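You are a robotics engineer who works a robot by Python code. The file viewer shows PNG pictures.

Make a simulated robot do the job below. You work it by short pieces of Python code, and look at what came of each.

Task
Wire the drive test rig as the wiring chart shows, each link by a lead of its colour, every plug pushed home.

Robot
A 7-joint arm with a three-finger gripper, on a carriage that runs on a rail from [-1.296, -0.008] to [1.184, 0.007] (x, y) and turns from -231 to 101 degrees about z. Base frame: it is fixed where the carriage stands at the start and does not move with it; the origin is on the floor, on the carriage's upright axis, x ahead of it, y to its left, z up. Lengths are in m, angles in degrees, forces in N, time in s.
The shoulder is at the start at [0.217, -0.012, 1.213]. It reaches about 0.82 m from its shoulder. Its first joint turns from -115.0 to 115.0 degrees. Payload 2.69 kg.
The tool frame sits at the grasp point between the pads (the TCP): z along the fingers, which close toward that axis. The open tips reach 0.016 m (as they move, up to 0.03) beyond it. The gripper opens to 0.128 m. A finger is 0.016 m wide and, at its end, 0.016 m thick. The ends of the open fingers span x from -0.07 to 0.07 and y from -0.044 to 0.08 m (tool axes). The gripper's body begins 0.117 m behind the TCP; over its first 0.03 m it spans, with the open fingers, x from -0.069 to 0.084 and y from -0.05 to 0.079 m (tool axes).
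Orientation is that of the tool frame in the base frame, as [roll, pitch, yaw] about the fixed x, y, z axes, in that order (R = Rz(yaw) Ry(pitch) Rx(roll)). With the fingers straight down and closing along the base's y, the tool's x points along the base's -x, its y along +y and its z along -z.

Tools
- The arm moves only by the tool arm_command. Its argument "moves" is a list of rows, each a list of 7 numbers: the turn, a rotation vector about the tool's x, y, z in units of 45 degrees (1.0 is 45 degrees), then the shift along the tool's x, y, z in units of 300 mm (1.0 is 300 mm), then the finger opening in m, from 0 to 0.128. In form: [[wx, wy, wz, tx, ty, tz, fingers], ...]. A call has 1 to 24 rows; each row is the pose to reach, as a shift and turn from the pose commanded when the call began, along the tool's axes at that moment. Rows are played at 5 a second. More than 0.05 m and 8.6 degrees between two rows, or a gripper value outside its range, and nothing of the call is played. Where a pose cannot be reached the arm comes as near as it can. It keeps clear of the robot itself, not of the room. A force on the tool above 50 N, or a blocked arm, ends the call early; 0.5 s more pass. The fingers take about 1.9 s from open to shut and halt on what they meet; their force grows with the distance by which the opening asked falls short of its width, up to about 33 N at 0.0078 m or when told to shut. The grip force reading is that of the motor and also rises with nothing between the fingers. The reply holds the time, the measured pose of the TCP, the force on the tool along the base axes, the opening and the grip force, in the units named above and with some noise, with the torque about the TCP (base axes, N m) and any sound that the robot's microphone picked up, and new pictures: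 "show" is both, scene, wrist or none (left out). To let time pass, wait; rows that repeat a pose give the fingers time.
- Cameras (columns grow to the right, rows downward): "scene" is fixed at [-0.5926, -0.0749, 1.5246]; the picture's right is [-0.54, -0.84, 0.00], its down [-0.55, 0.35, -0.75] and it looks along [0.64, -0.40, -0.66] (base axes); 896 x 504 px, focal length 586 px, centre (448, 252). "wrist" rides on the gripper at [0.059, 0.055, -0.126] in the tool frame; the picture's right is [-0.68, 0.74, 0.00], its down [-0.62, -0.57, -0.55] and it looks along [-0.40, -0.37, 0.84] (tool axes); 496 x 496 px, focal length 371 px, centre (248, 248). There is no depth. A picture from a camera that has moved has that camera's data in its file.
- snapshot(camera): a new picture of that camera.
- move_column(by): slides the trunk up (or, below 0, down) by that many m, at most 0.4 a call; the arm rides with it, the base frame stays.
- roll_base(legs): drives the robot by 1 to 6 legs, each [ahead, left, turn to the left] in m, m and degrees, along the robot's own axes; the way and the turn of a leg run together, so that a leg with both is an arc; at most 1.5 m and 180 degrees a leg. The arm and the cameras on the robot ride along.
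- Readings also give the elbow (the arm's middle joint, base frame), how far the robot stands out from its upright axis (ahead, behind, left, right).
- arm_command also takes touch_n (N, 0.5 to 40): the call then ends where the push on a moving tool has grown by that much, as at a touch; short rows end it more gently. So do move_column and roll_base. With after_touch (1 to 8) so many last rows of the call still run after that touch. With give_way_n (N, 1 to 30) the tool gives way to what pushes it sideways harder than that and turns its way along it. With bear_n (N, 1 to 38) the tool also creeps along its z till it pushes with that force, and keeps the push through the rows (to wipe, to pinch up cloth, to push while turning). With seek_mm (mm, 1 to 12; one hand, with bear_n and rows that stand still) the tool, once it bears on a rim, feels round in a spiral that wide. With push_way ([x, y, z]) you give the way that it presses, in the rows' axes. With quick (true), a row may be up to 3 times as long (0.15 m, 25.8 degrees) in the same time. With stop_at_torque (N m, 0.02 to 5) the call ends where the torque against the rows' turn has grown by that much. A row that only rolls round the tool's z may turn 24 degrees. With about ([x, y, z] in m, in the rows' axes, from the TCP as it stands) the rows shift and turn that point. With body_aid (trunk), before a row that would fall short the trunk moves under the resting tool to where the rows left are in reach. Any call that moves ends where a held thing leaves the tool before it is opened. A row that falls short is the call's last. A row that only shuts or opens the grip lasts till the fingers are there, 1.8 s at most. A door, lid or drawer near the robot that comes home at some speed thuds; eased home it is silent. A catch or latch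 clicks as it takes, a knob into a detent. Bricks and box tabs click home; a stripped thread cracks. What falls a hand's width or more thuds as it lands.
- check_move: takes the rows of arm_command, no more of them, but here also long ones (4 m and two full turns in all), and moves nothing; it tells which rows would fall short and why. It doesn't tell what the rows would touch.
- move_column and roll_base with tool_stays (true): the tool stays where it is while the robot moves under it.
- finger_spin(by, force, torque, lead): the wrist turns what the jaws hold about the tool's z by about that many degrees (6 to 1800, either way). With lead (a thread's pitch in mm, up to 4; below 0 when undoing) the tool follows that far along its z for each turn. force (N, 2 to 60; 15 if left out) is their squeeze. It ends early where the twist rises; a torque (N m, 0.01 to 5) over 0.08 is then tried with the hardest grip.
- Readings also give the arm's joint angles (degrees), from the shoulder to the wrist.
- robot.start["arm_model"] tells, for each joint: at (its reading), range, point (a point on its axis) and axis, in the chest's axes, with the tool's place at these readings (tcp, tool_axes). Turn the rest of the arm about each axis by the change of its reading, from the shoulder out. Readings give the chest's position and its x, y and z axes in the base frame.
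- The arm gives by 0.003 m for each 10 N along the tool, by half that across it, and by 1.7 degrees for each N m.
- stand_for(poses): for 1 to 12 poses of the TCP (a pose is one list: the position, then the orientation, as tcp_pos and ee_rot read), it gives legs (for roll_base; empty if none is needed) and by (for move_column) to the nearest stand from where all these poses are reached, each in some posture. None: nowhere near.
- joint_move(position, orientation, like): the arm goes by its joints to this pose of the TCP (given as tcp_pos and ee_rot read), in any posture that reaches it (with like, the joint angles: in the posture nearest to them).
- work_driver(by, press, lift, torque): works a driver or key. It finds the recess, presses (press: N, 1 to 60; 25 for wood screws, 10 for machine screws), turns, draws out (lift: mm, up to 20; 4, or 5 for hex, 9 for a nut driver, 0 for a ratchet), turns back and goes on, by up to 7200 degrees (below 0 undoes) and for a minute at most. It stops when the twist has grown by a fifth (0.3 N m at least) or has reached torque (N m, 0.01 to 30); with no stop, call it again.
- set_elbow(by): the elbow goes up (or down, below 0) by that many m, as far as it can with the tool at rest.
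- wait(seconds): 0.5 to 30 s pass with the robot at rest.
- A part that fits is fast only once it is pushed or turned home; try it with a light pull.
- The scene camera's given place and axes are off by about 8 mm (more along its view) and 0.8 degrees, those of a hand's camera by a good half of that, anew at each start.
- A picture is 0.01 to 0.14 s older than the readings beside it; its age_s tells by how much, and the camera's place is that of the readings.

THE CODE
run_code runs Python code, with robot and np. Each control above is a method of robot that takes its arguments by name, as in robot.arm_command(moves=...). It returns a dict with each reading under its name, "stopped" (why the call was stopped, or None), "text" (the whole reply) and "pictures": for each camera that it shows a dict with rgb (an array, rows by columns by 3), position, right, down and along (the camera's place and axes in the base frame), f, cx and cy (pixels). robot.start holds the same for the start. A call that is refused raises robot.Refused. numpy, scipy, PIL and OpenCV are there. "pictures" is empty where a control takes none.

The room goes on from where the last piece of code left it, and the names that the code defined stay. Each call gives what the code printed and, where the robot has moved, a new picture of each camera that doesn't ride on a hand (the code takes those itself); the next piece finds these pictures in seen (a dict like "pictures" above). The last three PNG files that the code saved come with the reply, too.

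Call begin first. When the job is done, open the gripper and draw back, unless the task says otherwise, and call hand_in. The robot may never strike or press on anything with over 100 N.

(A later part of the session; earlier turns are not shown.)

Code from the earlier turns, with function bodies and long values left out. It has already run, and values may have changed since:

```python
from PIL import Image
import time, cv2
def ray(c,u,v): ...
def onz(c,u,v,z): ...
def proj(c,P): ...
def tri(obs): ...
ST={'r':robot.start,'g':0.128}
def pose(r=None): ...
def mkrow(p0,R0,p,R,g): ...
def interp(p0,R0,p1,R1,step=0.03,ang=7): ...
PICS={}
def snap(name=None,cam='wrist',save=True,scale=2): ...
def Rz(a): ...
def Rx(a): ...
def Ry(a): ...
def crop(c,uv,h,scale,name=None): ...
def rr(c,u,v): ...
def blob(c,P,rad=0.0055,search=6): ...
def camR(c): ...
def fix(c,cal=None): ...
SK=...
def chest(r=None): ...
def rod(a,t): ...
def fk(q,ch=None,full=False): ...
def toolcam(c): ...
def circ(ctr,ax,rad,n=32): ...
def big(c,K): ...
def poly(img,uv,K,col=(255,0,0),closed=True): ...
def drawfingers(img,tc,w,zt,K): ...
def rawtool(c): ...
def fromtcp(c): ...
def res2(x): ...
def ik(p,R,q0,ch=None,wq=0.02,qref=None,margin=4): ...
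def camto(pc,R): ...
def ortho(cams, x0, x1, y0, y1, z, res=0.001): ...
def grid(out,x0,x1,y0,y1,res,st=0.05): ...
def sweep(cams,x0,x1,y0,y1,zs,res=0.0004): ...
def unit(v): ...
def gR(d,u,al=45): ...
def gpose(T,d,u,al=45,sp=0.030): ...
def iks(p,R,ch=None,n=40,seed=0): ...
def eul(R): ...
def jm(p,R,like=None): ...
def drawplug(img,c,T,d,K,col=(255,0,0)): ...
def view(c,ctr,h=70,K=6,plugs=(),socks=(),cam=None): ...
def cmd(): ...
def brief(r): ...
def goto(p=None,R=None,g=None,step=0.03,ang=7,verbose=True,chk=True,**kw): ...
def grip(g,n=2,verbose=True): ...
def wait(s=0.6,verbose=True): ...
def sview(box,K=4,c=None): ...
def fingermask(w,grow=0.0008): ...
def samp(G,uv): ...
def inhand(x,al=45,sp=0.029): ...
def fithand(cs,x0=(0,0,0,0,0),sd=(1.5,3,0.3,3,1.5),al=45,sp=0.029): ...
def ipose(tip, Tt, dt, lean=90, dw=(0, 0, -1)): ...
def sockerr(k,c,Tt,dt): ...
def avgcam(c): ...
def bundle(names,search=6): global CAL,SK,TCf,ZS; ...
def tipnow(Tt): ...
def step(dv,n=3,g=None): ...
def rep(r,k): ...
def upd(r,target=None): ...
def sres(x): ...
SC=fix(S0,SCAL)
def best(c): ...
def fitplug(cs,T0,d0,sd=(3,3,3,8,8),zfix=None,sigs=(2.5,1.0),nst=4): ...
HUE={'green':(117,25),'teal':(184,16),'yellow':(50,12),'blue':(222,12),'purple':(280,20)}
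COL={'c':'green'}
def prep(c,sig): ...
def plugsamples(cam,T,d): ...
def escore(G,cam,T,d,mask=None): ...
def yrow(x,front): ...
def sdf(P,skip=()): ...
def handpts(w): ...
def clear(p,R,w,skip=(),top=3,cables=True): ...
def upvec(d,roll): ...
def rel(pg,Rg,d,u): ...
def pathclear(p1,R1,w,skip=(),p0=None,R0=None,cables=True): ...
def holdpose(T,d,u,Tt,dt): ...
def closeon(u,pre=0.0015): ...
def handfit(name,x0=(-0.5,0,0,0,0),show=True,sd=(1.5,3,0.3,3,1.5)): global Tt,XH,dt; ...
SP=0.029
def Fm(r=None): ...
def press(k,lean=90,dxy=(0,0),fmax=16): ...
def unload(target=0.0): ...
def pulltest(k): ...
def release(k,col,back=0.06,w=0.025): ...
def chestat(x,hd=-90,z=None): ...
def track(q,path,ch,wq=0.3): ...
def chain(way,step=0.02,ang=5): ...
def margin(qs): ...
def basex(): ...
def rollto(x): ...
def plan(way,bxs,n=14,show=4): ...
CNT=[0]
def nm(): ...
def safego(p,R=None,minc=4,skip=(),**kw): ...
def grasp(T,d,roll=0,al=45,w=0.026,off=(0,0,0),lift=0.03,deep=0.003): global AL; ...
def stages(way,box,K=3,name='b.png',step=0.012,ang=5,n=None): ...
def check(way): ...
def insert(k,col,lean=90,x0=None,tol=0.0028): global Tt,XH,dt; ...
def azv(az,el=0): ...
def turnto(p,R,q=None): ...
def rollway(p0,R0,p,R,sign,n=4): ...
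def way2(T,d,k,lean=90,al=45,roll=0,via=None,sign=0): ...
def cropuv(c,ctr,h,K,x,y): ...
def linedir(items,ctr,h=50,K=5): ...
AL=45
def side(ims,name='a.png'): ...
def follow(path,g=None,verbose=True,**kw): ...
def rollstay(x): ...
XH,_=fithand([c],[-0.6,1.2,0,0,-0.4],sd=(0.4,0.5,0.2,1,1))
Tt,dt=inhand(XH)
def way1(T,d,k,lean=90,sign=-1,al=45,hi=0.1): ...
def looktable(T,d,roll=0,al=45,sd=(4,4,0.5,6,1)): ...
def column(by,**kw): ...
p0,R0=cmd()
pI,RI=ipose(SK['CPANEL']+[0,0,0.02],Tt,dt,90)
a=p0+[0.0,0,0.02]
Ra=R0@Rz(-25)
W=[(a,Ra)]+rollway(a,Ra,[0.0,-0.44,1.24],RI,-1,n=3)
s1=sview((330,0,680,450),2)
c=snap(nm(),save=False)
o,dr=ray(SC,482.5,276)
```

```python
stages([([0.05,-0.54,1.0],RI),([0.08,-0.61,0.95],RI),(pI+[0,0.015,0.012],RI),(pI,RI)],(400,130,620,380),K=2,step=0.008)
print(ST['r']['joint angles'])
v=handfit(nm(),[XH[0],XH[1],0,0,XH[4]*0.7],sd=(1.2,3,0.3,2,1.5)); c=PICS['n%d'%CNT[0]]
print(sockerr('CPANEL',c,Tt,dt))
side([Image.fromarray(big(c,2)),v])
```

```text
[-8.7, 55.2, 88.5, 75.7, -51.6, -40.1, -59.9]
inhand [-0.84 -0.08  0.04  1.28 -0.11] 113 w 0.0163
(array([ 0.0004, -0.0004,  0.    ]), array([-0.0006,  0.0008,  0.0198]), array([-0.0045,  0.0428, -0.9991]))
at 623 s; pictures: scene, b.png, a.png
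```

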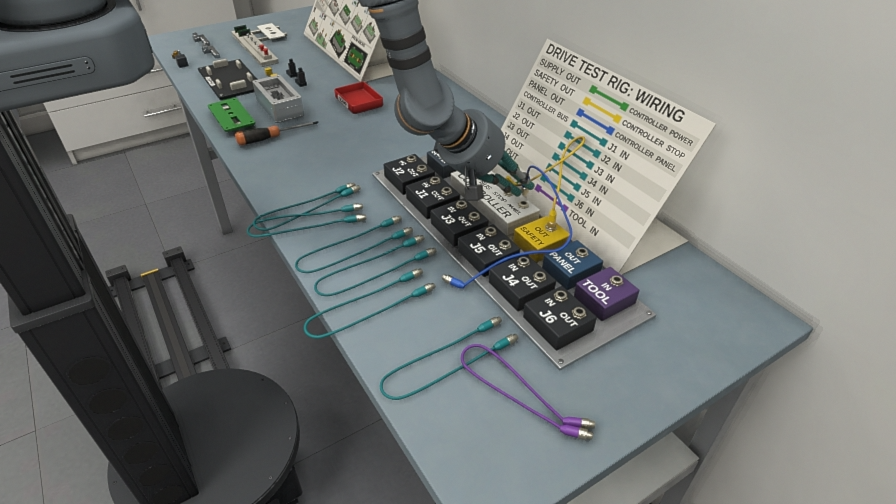

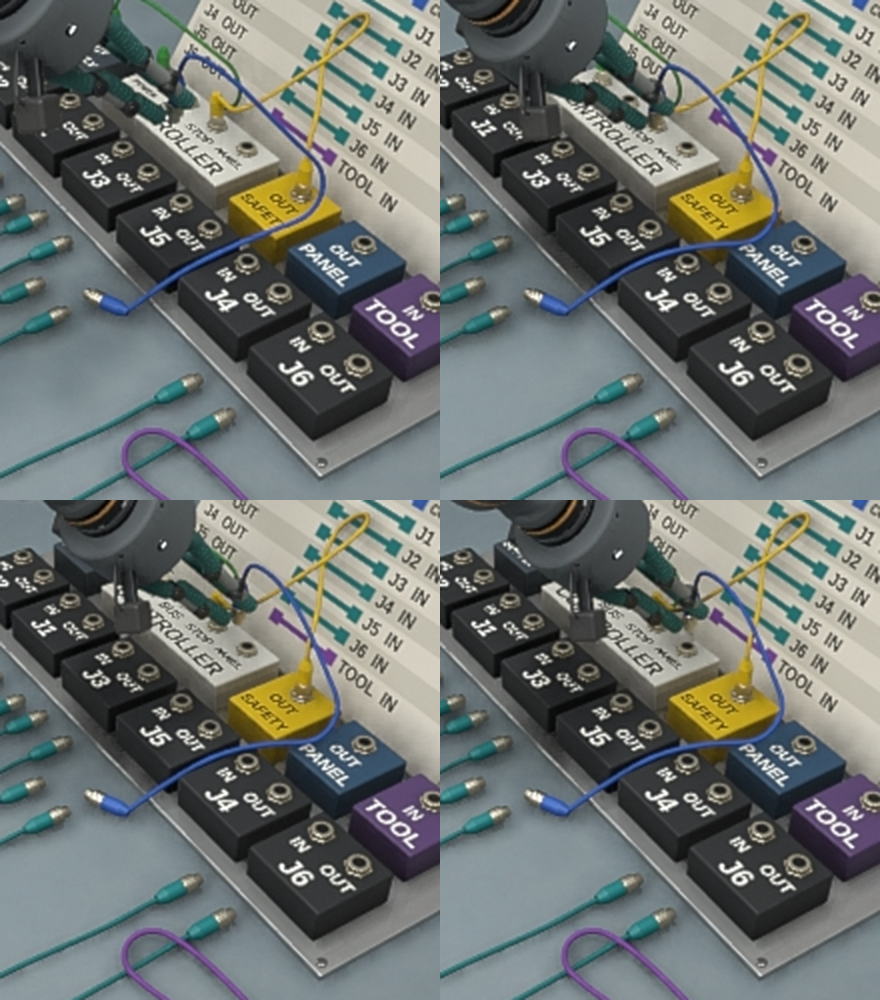

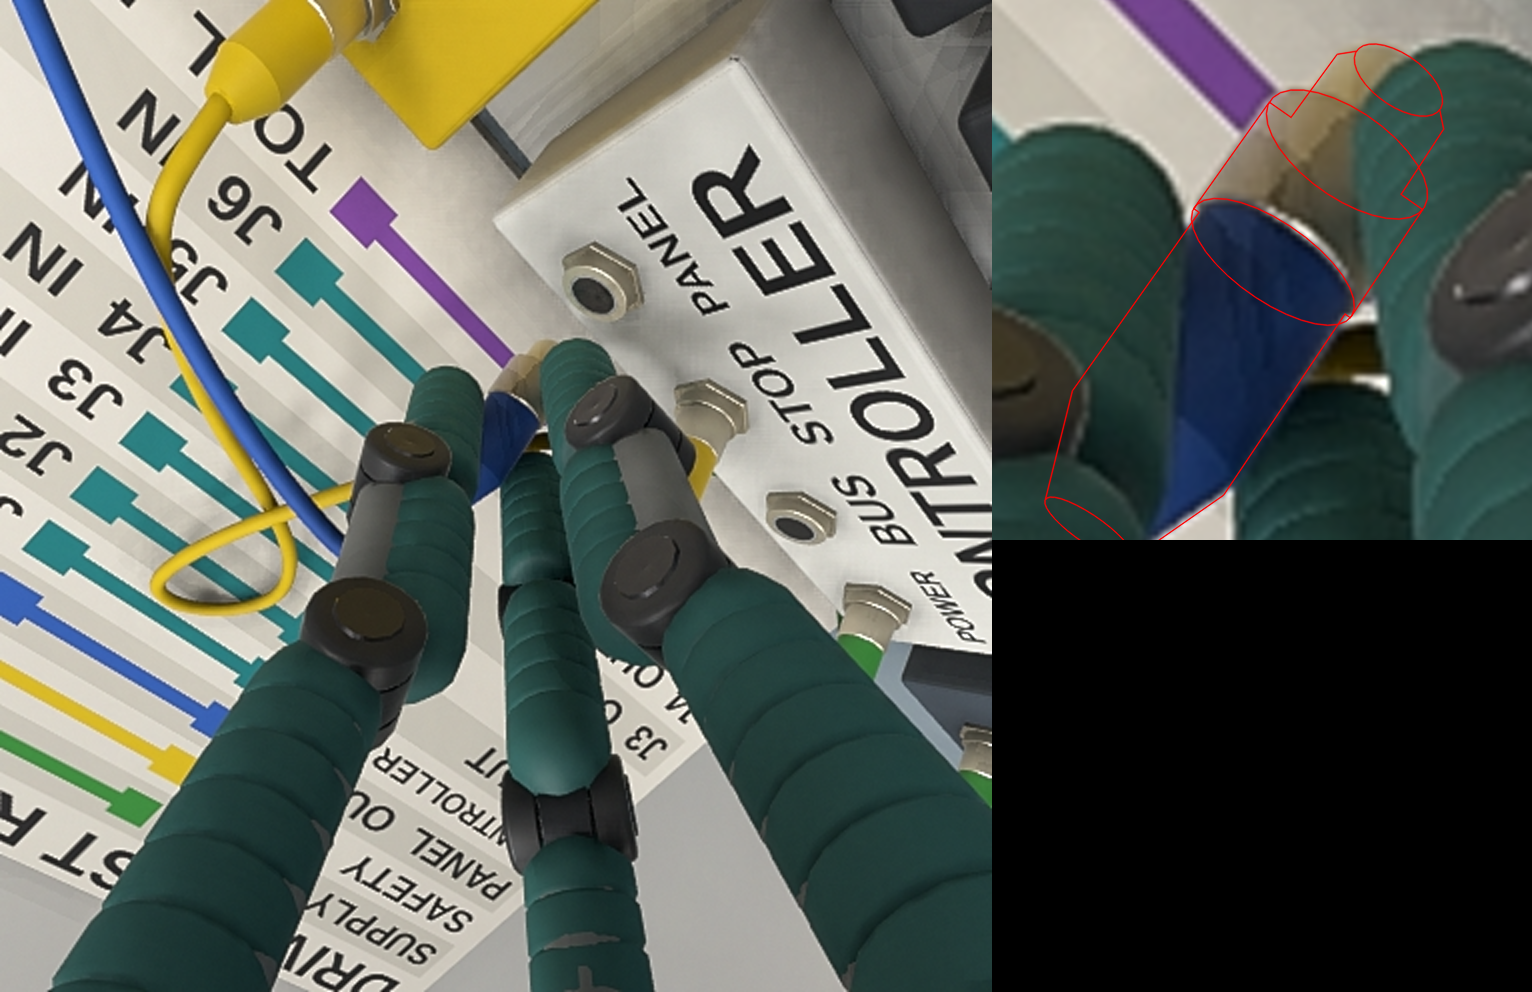

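```python
ok=press('CPANEL')
if ok:
    pulltest('CPANEL'); release('CPANEL','blue')
    c2=snap(nm(),save=False); side([Image.fromarray(big(c2,2)),sview((410,110,650,340),4)])
```

```text
CPANEL OK 0.9:0.3(-0.3,0.4) 1.3:2.4(-0.0,0.4) 0.9:3.4(0.4,0.1) 1.4:5.4(0.6,0.2) 1.5:7.2(0.8,0.5) 3.1:8.4(0.8,0.4) 4.0:11.0(1.4,1.1) 4.4:11.9(1.6,1.0) heard: snap 7.0:8.9(0.9,0.7) 7.3:8.3(1.0,-1.2) 7.3:11.9(1.1,1.1) 7.6:15.4(2.0,1.0)
pull [-1.4 -2.6 -1.7] rise mm -0.0 depth 7.6 [-1.  -2.4  0.1]
at 652 s; pictures: scene, a.png
```

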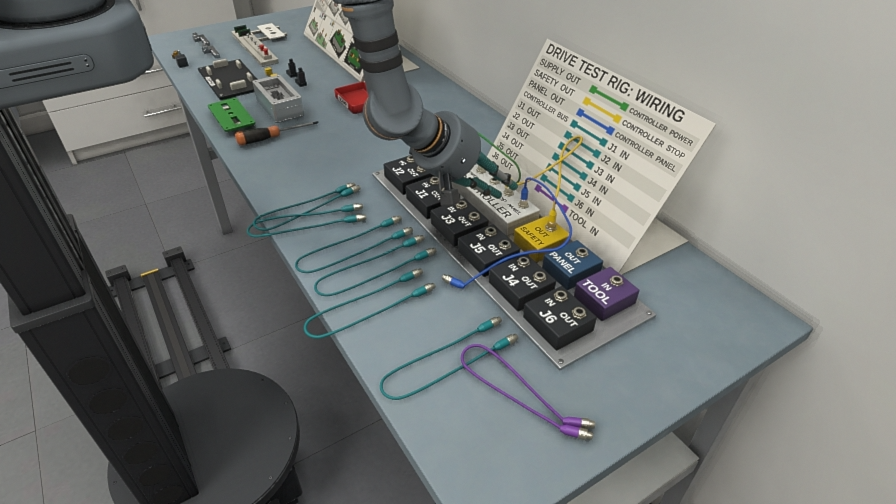

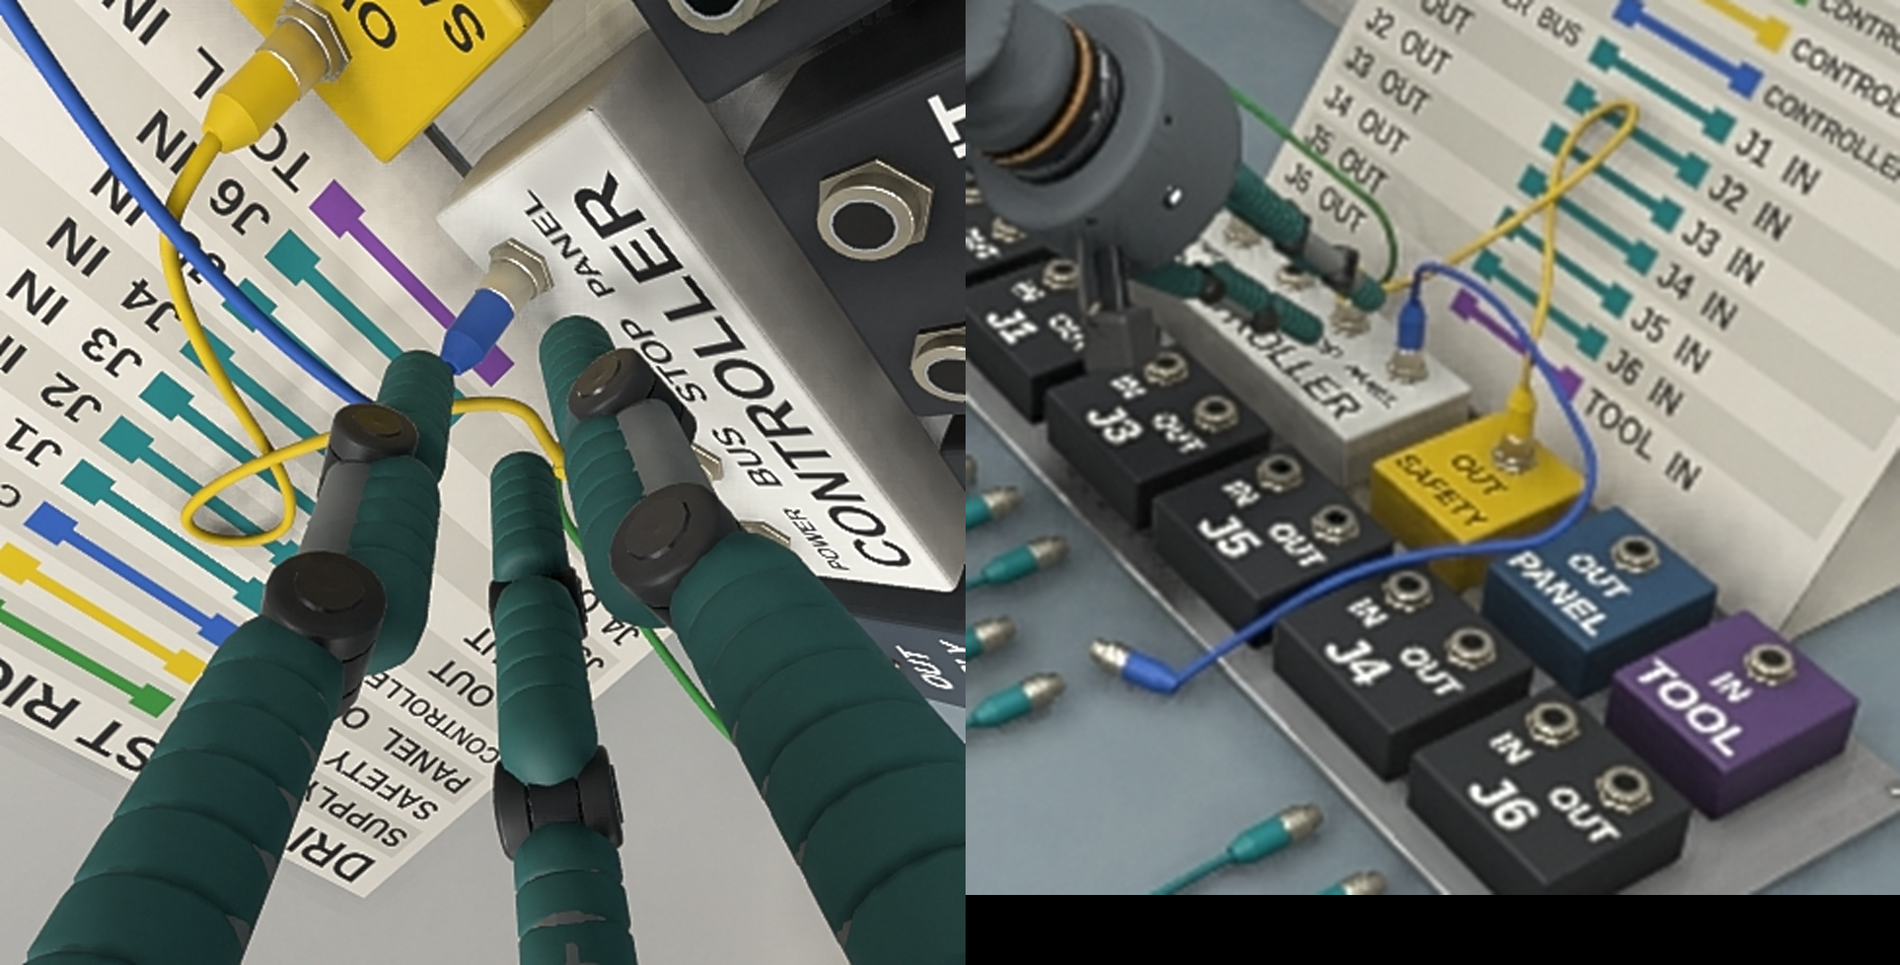

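```python
safego([0.10,-0.55,1.08])
column(-0.07)
s=snap(nm(),'scene',save=False)
def sceneplug(s,tipuv,rearuv,z=0.8072):
    a=onz(SC,*tipuv,z);b=onz(SC,*rearuv,z); d=unit(a-b); print('len',np.linalg.norm(a-b))
    return fitplug([s],(a+b)/2+d*0.0222,d,sd=(2,2,0.3,5,1),sigs=(1.2,0.8))
T,d=sceneplug(s,(443,276.7),(464.5,286))
view(s,T-0.02*d,h=30,K=10,plugs=[(T,d)]).save('a.png')
T[2]=0.8072;d=unit([d[0],d[1],0])
for al in(45,52): print(clear(*gpose(T,d,[0,0,1],al,SP),0.018))
W=way2(T,d,'PANEL',via=[-0.04,-0.56,1.0],sign=-1)
bx,q=plan(W,[-0.1,0.05,0.2,0.35],n=10)
```

```text
col [0.1007, -0.5513, 1.01] [-0.901, 0.089] None
len 0.044351783791578864
fit [ 0.0474 -0.4769  0.8071] [ 0.9021  0.4316 -0.0045] az 25.6 el -0.3 [ 0.3 -0.2 -0.   0.5 -0.3] 132
[(0.6, 'table', 'Btip'), (4.7, 'J4', 'Ckn'), (5.1, 'J5', 'Ckn')]
[(1.0, 'table', 'Btip'), (6.4, 'J5', 'Ckn'), (7.1, 'plate', 'Cf')]
plan 17 0.05 [  13.   13.   64.   89. -129.  -80.  130.] [40. 20. 61. 26. 34. 86. 43.] 10
plan 12 -0.1 [   1.   10.   60.  103. -119.  -66.  125.] [17. 23. 65. 20. 46. 99. 49.] 10
plan -6 -0.1 [ 69. -79.  74.  63.  24.  80. -67.] [  0.   2.  55.  41. 103.  85.  66.] 14
plan -45 -0.1 [ 35. -38.  62.  96.  33.  66. -83.] [-40. -34.  59.  36.  54.  99.  -2.] 11
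at 655 s; pictures: scene, a.png
```

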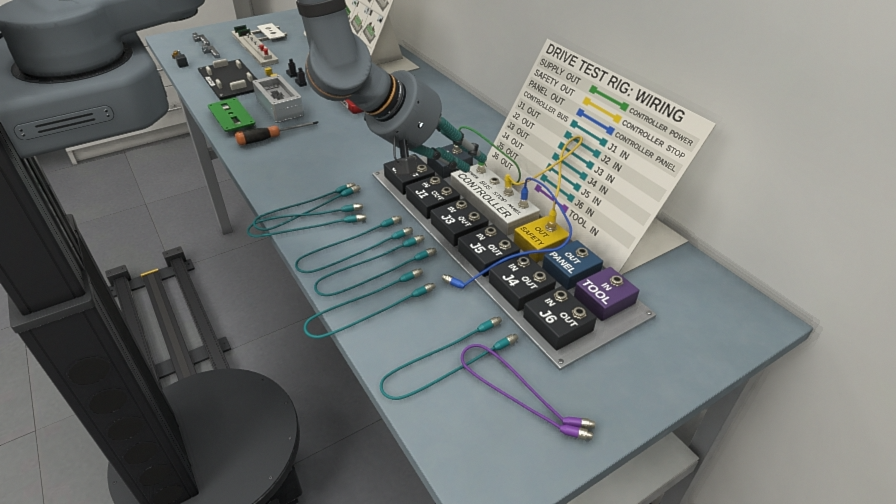

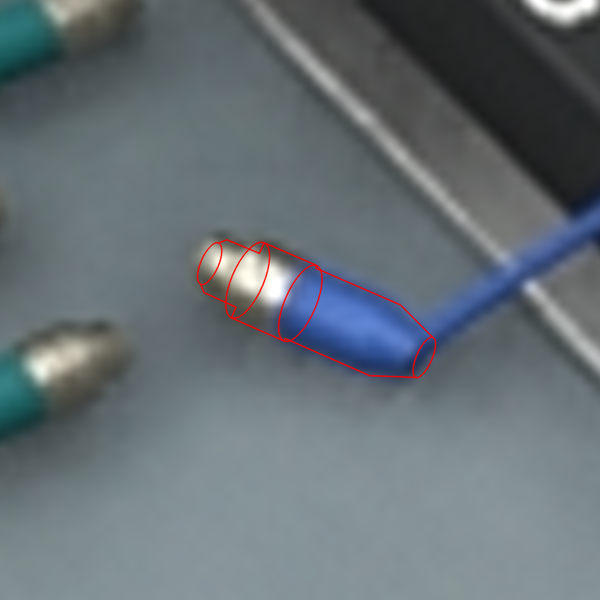

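```python
SP=0.031
W=way2(T,d,'PANEL',via=[-0.04,-0.56,1.0],sign=-1,al=50)
safego([0.10,-0.50,1.03])
rollto(0.08); jm(*W[0],[13,13,64,89,-129,-80,130]); print(check(W[1:]))
u=np.array([0,0,1.]);pg,Rg=W[1]
grip(0.06,1,False)
safego(pg+u*0.075+Rg[:,0]*0.012,Rg); wait(0.5,False); c1=snap(nm(),save=False)
grip(0.036,1,False)
safego(pg+u*0.04+Rg[:,0]*0.004,Rg); wait(0.5,False); c2=snap(nm(),save=False)
T,d=fitplug([c1,c2],T,d,sd=(3,3,0.5,5,1))
side([view(c,T-0.02*d,h=70,K=5,plugs=[(T,d)]) for c in(c1,c2)])
```

```text
base [0.08, 0.0021, -90.0] [-0.1791, -0.5, 1.0294] None
t 662.6 p [0.0106, -0.495, 0.9916] rot [140.1, 0.1, 115.8] F [-0.3, 0.3, 0.2] T [0.01, -0.03, -0.01] w 0.0244 gf 0.1
[15.5, 12.5, 61.1, 90.6, -133.6, -76.2, 129.5]
every row is in reach
fit [ 0.0468 -0.4759  0.807 ] [ 0.8999  0.4361 -0.0031] az 25.9 el -0.2 [-0.1 -1.1 -0.1 -0.3 -0.2] 138
at 667 s; pictures: scene, a.png
```

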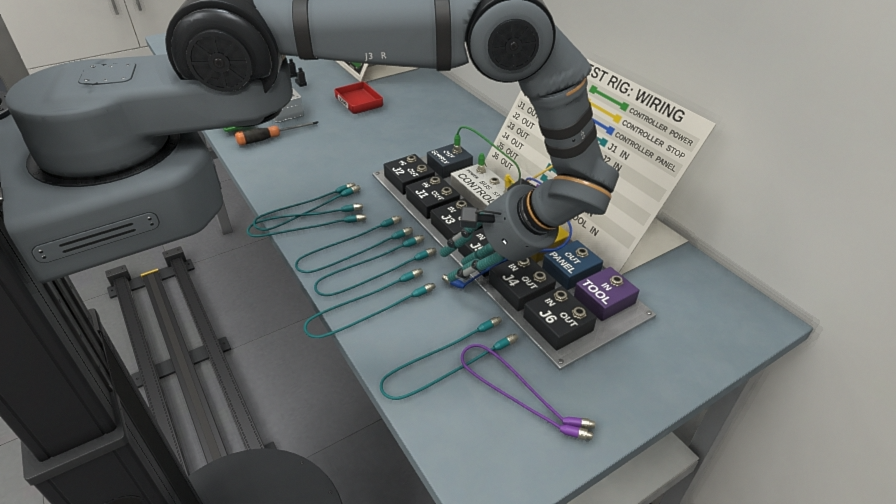

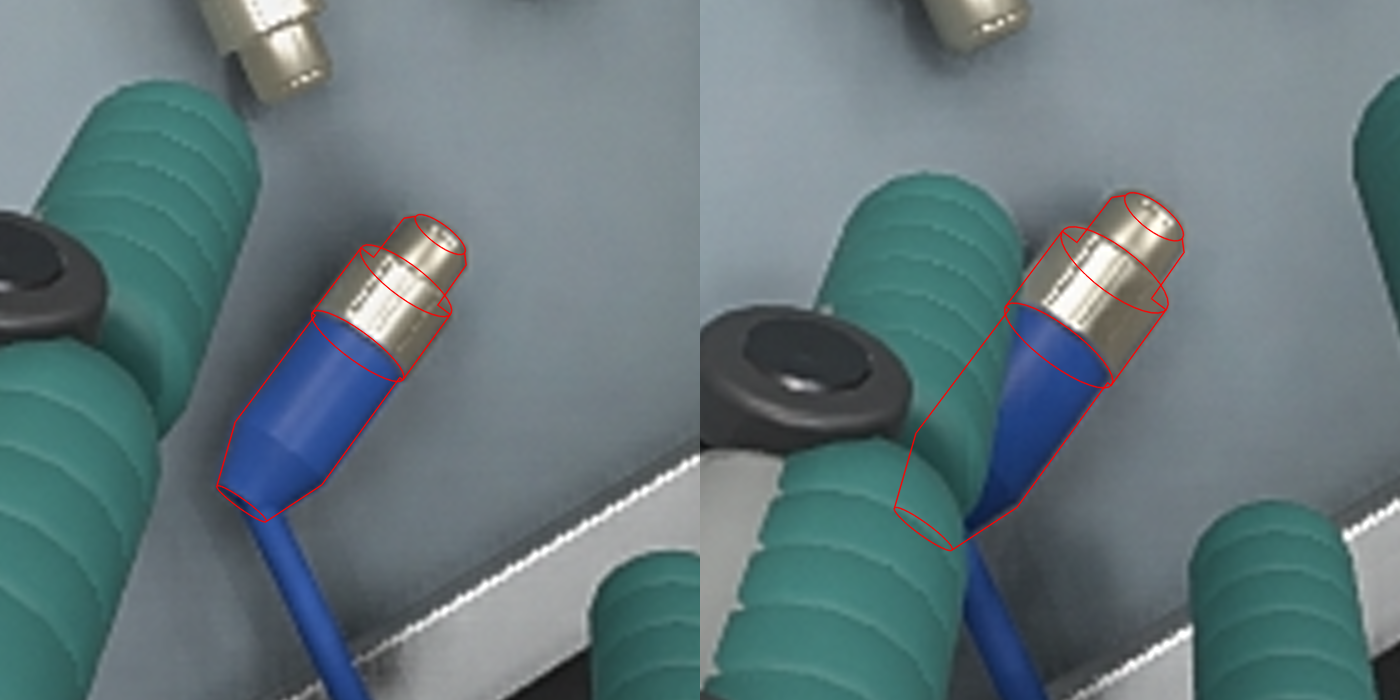

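```python
def grasp2(T,d,al=45,w=0.025,roll=0,lift=0.03,axial=False,flat=True):
    global AL
    AL=al;T=np.array(T,float)
    if flat: T[2]=0.8072;d=unit([d[0],d[1],0])
    u=upvec(d,roll);pg,Rg=gpose(T,d,u,al,SP)
    grip(w,1,False)
    if axial: safego(pg+u*0.0045-Rg[:,2]*0.03,Rg)
    else: goto(pg+u*0.018,Rg,step=0.006,touch_n=3,verbose=False)
    goto(pg+u*0.0045,Rg,step=0.003,touch_n=3,verbose=False); a=rel(pg,Rg,d,u)
    wait(0.5,False); c=snap(nm(),save=False)
    T2,d2=fitplug([c],T,d,sd=(2,2,0.3,6,0.7),sigs=(1.8,0.9),nst=2)
    v0=view(c,T2-0.02*d2,h=55,K=5,plugs=[(T2,d2)]); v0.save('a.png')
    if flat: T2[2]=0.8072;d2=unit([d2[0],d2[1],0])
    da=np.degrees(np.arccos(min(1,d2@d)));dp=np.linalg.norm((T2-0.03*d2)-(T-0.03*d));print('cage',a,'moved %.1f mm %.1f deg'%(dp*1000,da))
    if a[0]>8.5 or da>14 or dp>0.006: print('NOT CLOSED'); return False,T2,d2
    if da>3 or dp>0.002:
        T,d=T2,d2;u=upvec(d,roll);pg,Rg=gpose(T,d,u,al,SP); goto(pg+u*0.0045,Rg,step=0.002,ang=2,touch_n=3,verbose=False)
    grip(0.0205,1,False)
    goto(pg-u*0.003,Rg,step=0.0015,touch_n=3,verbose=False); b=rel(pg,Rg,d,u)
    r=closeon(u); print('rel',b,rel(pg,Rg,d,u))
    goto(cmd()[0]+u*lift,step=0.008,verbose=False)
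    v=handfit(nm(),sd=(1.5,3,0.3,2.5,3)); side([v0,v])
    return True,T,d
ok,T,d=grasp2(T,d,al=50)
```

```text
fit [ 0.0474 -0.4765  0.8072] [ 0.8993  0.4373 -0.0002] az 25.9 el -0.0 [ 0.3  0.9 -0.  -0.1 -0. ] 122
cage [ 3.2 -0.3  0.2] moved 1.0 mm 0.1 deg
  touch: stopped in row 5: the force on the tool changed by as much a [0.009, -0.4939, 0.8341]
t 679.7 p [0.0117, -0.4924, 0.8316] rot [140.1, -0.2, 116.1] F [-0.21, -0.16, 2.72] T [0.04, 0.0, -0.01] w 0.0166 gf 25.2
rel [ 2.3 -1.3  0.2] [-0.2  1.8  0.4]
inhand [-0.82  0.21  0.02  0.44 -1.15] 113 w 0.0166
at 681 s; pictures: scene, a.png
```

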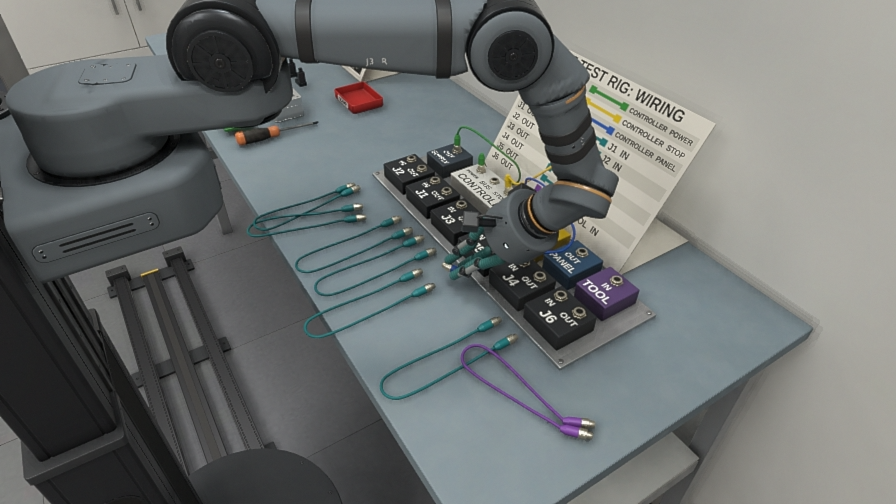

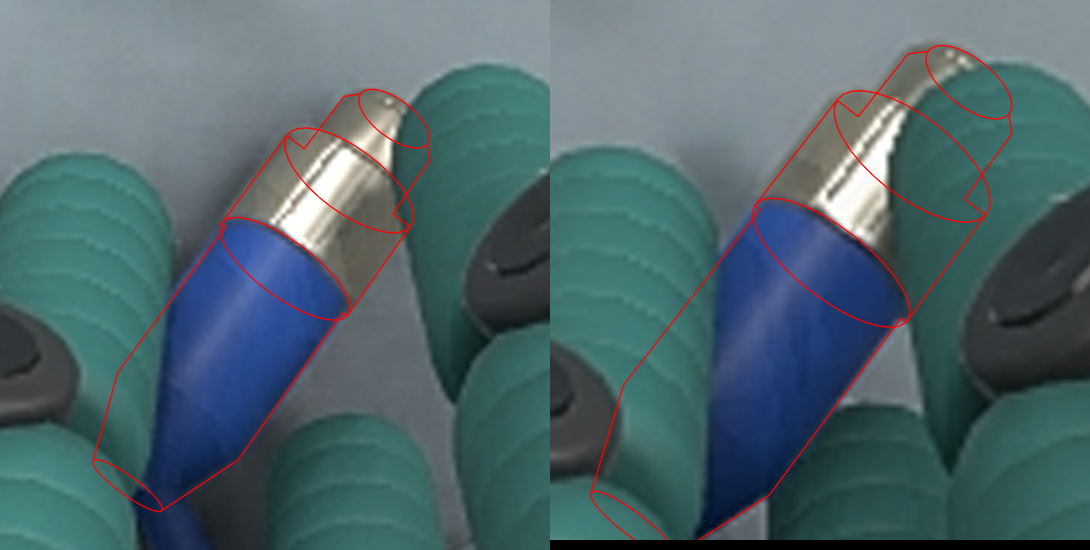

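```python
p0,R0=cmd()
pI,RI=ipose(SK['PANEL']+[0,0,0.02],Tt,dt,90)
a=p0+[0,0,0.06]
W=[(a,R0)]+rollway(a,R0,[-0.06,-0.53,0.98],RI,-1,n=2)+[([-0.11,-0.60,0.98],RI),([-0.11,-0.67,0.97],RI),(pI+[-0.01,0,0.025],RI)]
stages(W,(440,100,680,350),K=2,step=0.01,ang=4)
c=snap(nm(),save=False); Image.fromarray(big(c,2)).save('a.png')
```

```text
at 703 s; pictures: scene, b.png, a.png
```

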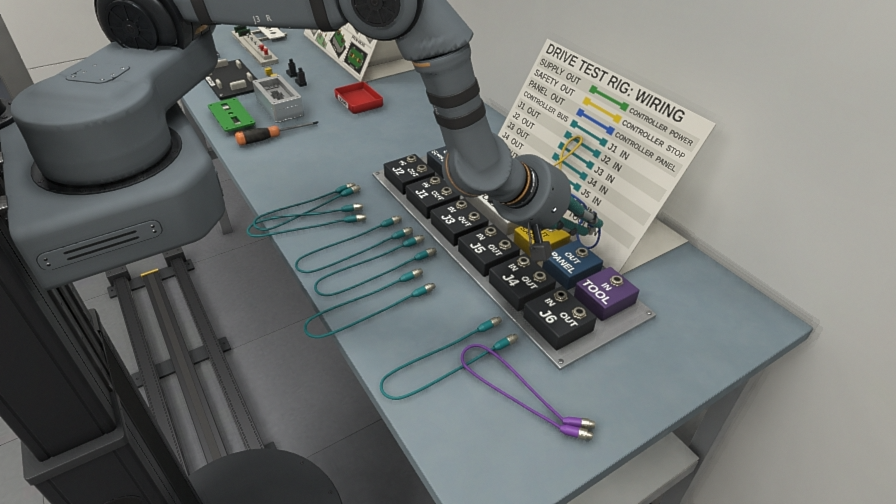

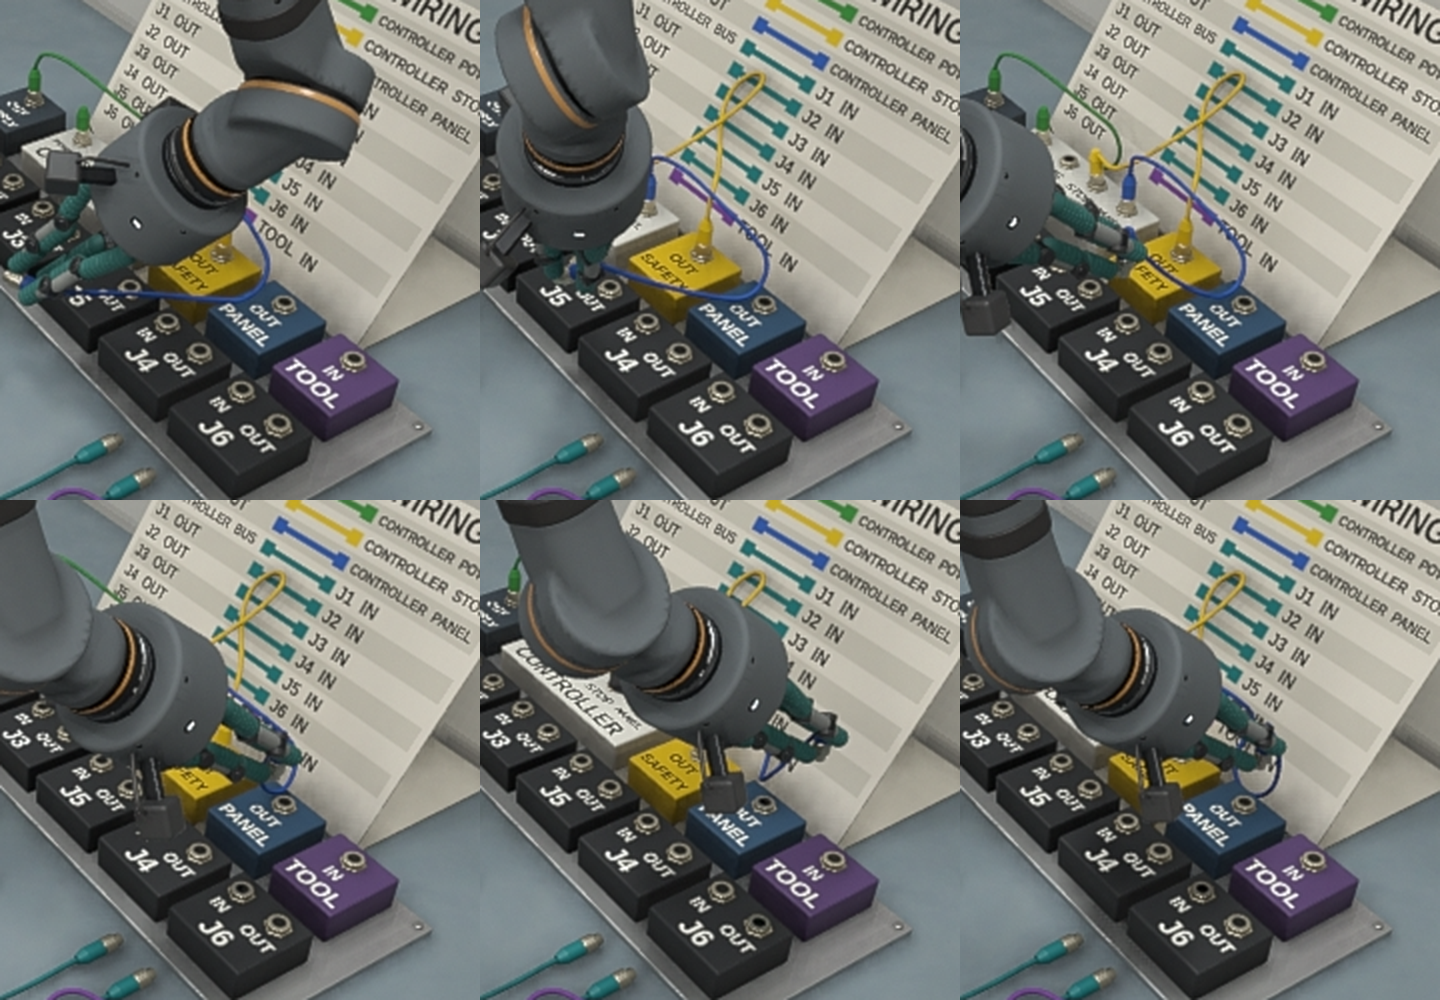

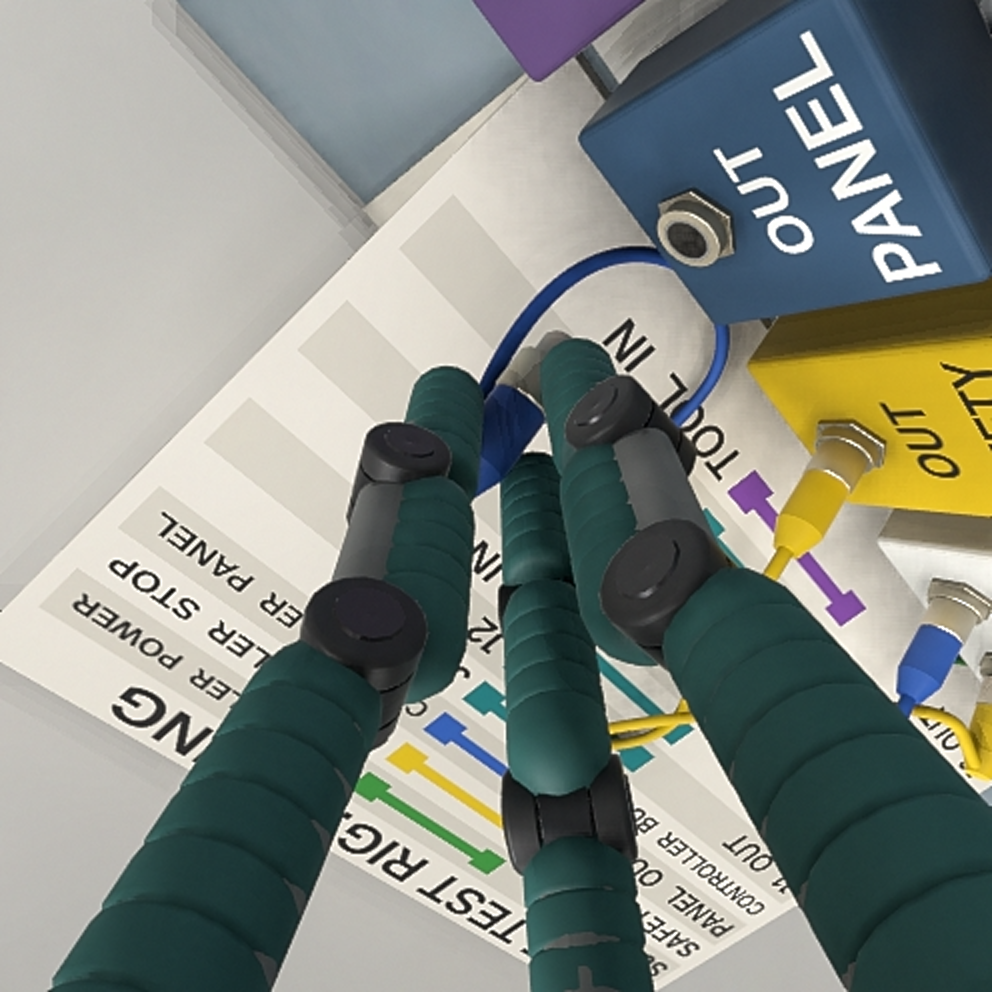

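```python
safego(pI,RI,step=0.008); wait(0.6,False)
insert('PANEL','blue')
sview((440,100,680,350),4).save('b.png')
```

```text
inhand [-1.14  0.05 -0.    0.89 -0.3 ] 113 w 0.0167
sock (array([-0.0001, -0.0005,  0.    ]), array([ 0.0001, -0.0001,  0.0198]), array([-0.0128,  0.0096, -0.9999]))
PANEL OK -0.3:-0.0(-0.1,-0.3) 0.7:1.6(-0.1,-0.4) 1.1:2.8(-0.7,-2.0) 1.6:4.8(-0.6,-0.8) 2.0:7.2(-0.4,-1.0) 2.8:8.0(0.7,0.6) 3.1:9.1(0.6,0.7) 3.9:10.7(1.0,1.0) heard: snap 8.5:8.9(0.5,0.3) 7.2:9.7(-0.3,-1.0) 7.3:11.6(0.2,-0.8) 7.3:14.5(0.7,-0.0)
pull [-1.7 -2.5 -2. ] rise mm -0.1 depth 7.3 [-1.7 -2.1  0.4]
at 736 s; pictures: scene, a.png, b.png
```

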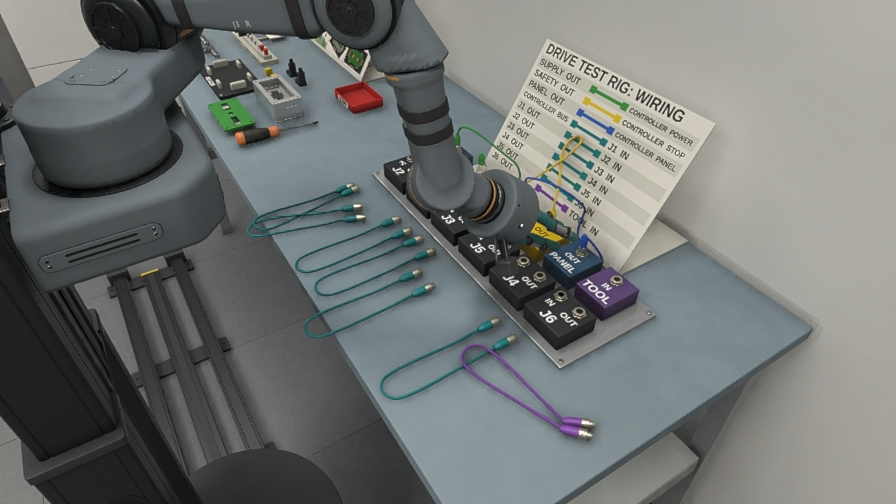

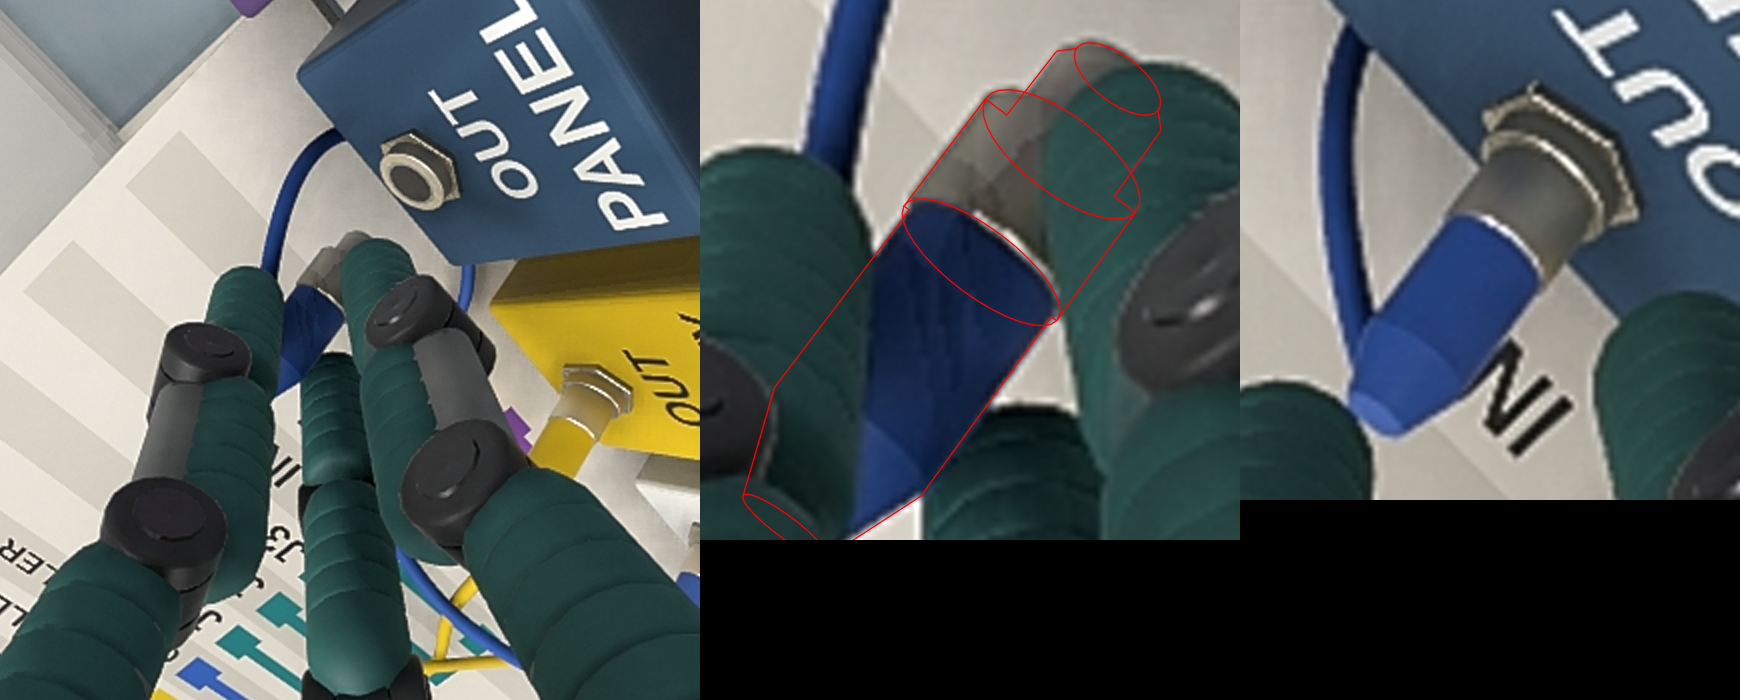

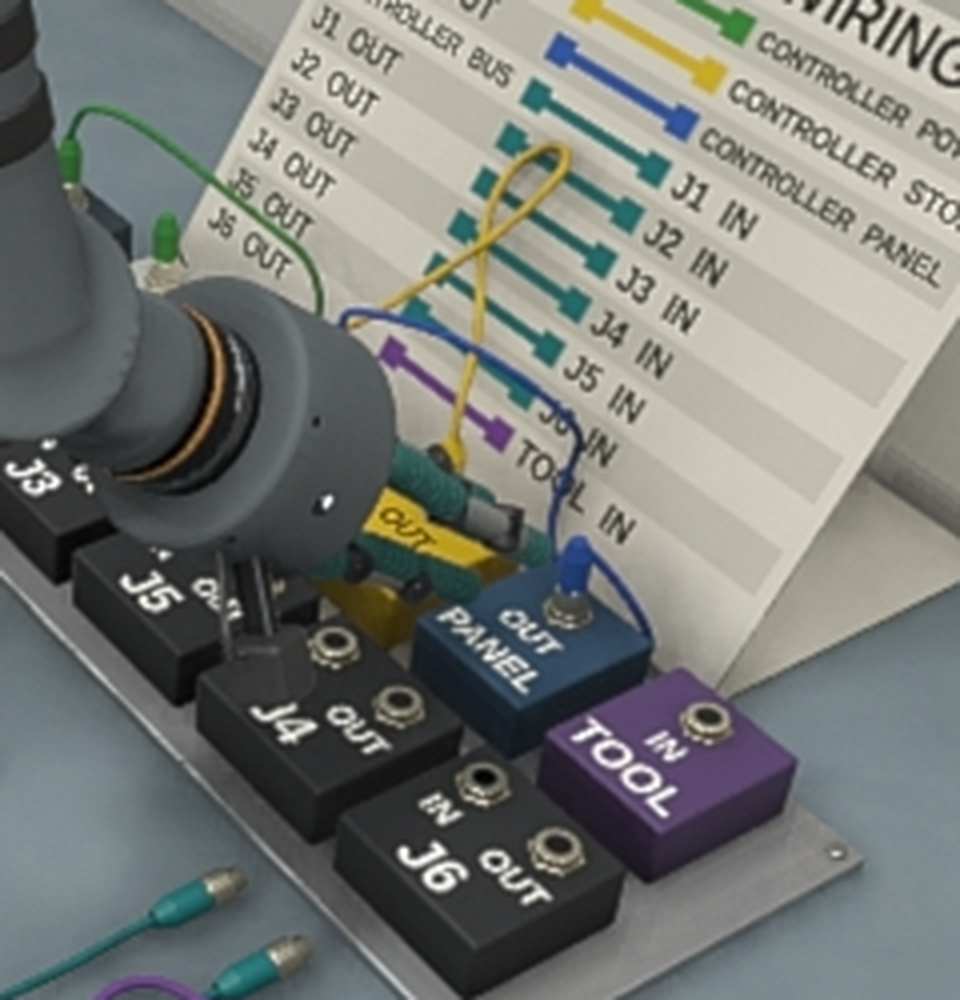

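```python
SP=0.029
safego([-0.08,-0.56,1.02])
COL['c']='purple'
s=snap(nm(),'scene',save=False)
Ta,da=sceneplug(s,(587.5,425),(556.5+2,423.5+0)); Tb,db=sceneplug(s,(593.5,436),(560,430.5))
view(s,Ta-0.03*da,h=70,K=6,plugs=[(Ta,da),(Tb,db)]).save('b.png')
W=way1(Tb,db,'TOOL',hi=0.12)
bx,q=plan(W,[0.0,0.1,0.2],n=10)
```

```text
len 0.040143358506398316
fit [-0.3176 -0.4976  0.8072] [-0.6203 -0.7844 -0.0028] az -128.3 el -0.2 [ 6.5 -2.9  0.1  3.1 -0.2] 99
len 0.04547637383529904
fit [-0.3294 -0.4835  0.8072] [-0.73   -0.6834 -0.0031] az -136.9 el -0.2 [-1.7 -2.   0.   4.3 -0.2] 108
plan 23 0.2 [-21.  95.  64.  84. -59. -24. 140.] [80. 24. 54. 20. 53. 90. 34.] 4
plan 11 0.0 [-46. 106.  53. 122.  -3. -46. 104.] [ 55.  12.  70.  27.  90. 105.  68.] 4
plan 3 0.1 [108. -89.  54. 116.  45. -42.  93.] [  3.  45.  70.  26. 119. 111.  68.] 4
plan 2 0.0 [ 108. -107.   53.  121.   63.  -48.   96.] [  3.  27.  70.  11. 102.  92.  63.] 5
at 738 s; pictures: scene, b.png
```

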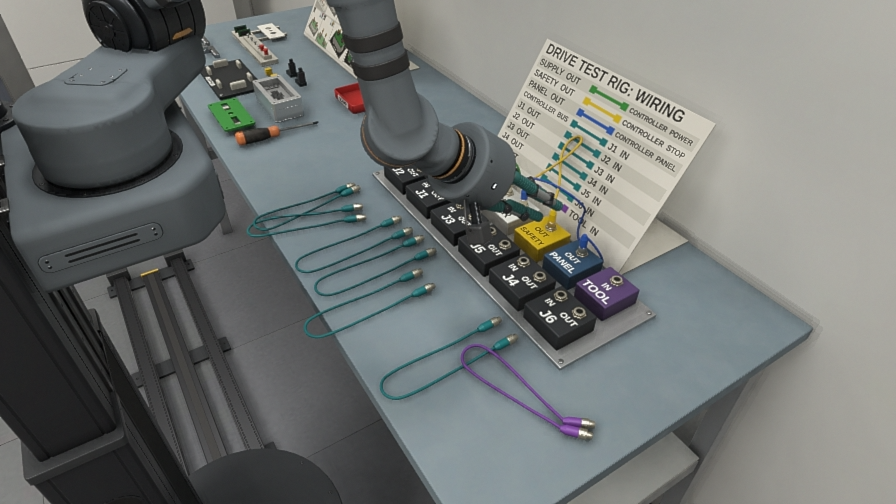

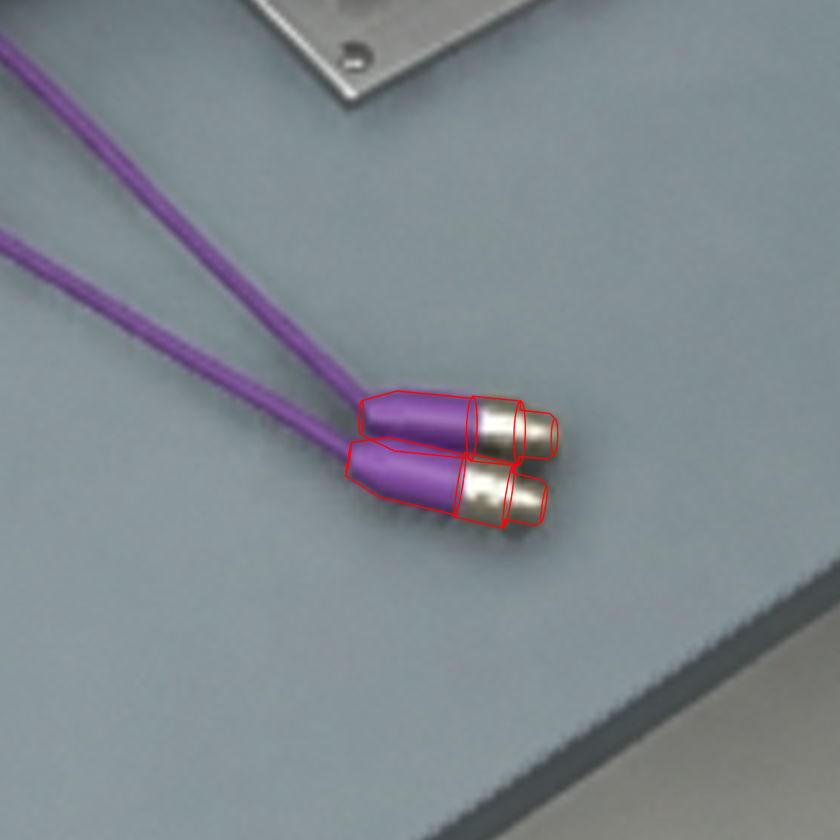

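```python
rollto(0.2); jm(W[0][0]+[0.05,0.03,0.02],W[0][1],[-21,95,64,84,-59,-24,140])
grip(0.128,1,False); wait(0.5,False)
c1=snap(nm(),save=False); s=snap(nm(),'scene',save=False)
safego(cmd()[0]+[0.06,0.03,0]); wait(0.5,False); c2=snap(nm(),save=False)
side([Image.fromarray(big(c,2)) for c in(c1,c2)])
def colmask(c,col,smin=0.35):
    hsv=cv2.cvtColor(np.ascontiguousarray(c['rgb']).astype(np.float32)/255,cv2.COLOR_RGB2HSV);h0,hw=HUE[col]
    return (np.abs((hsv[...,0]-h0+180)%360-180)<hw*1.3)&(hsv[...,1]>smin)&(hsv[...,2]>0.1)
def carve(cs,col,lo,hi,res=0.002,smin=0.35):
    g=np.stack(np.meshgrid(*[np.arange(a,b,res) for a,b in zip(lo,hi)],indexing='ij'),-1).reshape(-1,3);ok=np.ones(len(g),bool);cnt=np.zeros(len(g))
    for c in cs:
        m=cv2.dilate(colmask(c,col,smin).astype(np.uint8),np.ones((2,2),np.uint8))>0
        H,Wd=m.shape;uv=np.round(proj(best(c),g)).astype(int);ins=(uv[:,0]>=0)&(uv[:,1]>=0)&(uv[:,0]<Wd)&(uv[:,1]<H)
        u_,v_=np.clip(uv[:,0],0,Wd-1),np.clip(uv[:,1],0,H-1)
        if Wd==496: ins&=fingermask(c['width'])[v_,u_]==0
        ok&=~ins|m[v_,u_];cnt+=ins
    return g[ok&(cnt>=len(cs))]
P=carve([c1,c2,s],'purple',[-0.35,-0.52,0.80],[-0.10,-0.33,0.90])
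for x in np.arange(-0.30,-0.10,0.02):
    Q=P[np.abs(P[:,0]-x)<0.003]
    if len(Q): print(round(x,2),Q[Q[:,2].argmin()],Q[Q[:,2].argmax()],len(Q))
```

```text
base [0.1951, 0.0001, -90.2] [0.0364, -0.5583, 1.0207] None
t 743.5 p [-0.251, -0.4252, 1.0107] rot [135.5, -0.2, -46.7] F [0.3, -0.3, -0.5] T [0.01, 0.03, -0.01] w 0.0251 gf 0.1
[-32.2, 108.0, 57.9, 94.3, -51.5, -27.3, 131.6]
-0.3 [-0.302 -0.486  0.8  ] [-0.302 -0.462  0.834] 604
-0.28 [-0.282 -0.468  0.8  ] [-0.282 -0.45   0.838] 125
-0.26 [-0.262 -0.466  0.8  ] [-0.262 -0.444  0.844] 101
-0.24 [-0.242 -0.466  0.8  ] [-0.242 -0.438  0.852] 91
-0.22 [-0.222 -0.432  0.8  ] [-0.222 -0.434  0.858] 46
-0.2 [-0.202 -0.422  0.8  ] [-0.202 -0.42   0.808] 26
-0.18 [-0.182 -0.416  0.8  ] [-0.18  -0.412  0.81 ] 15
at 747 s; pictures: scene, a.png
```

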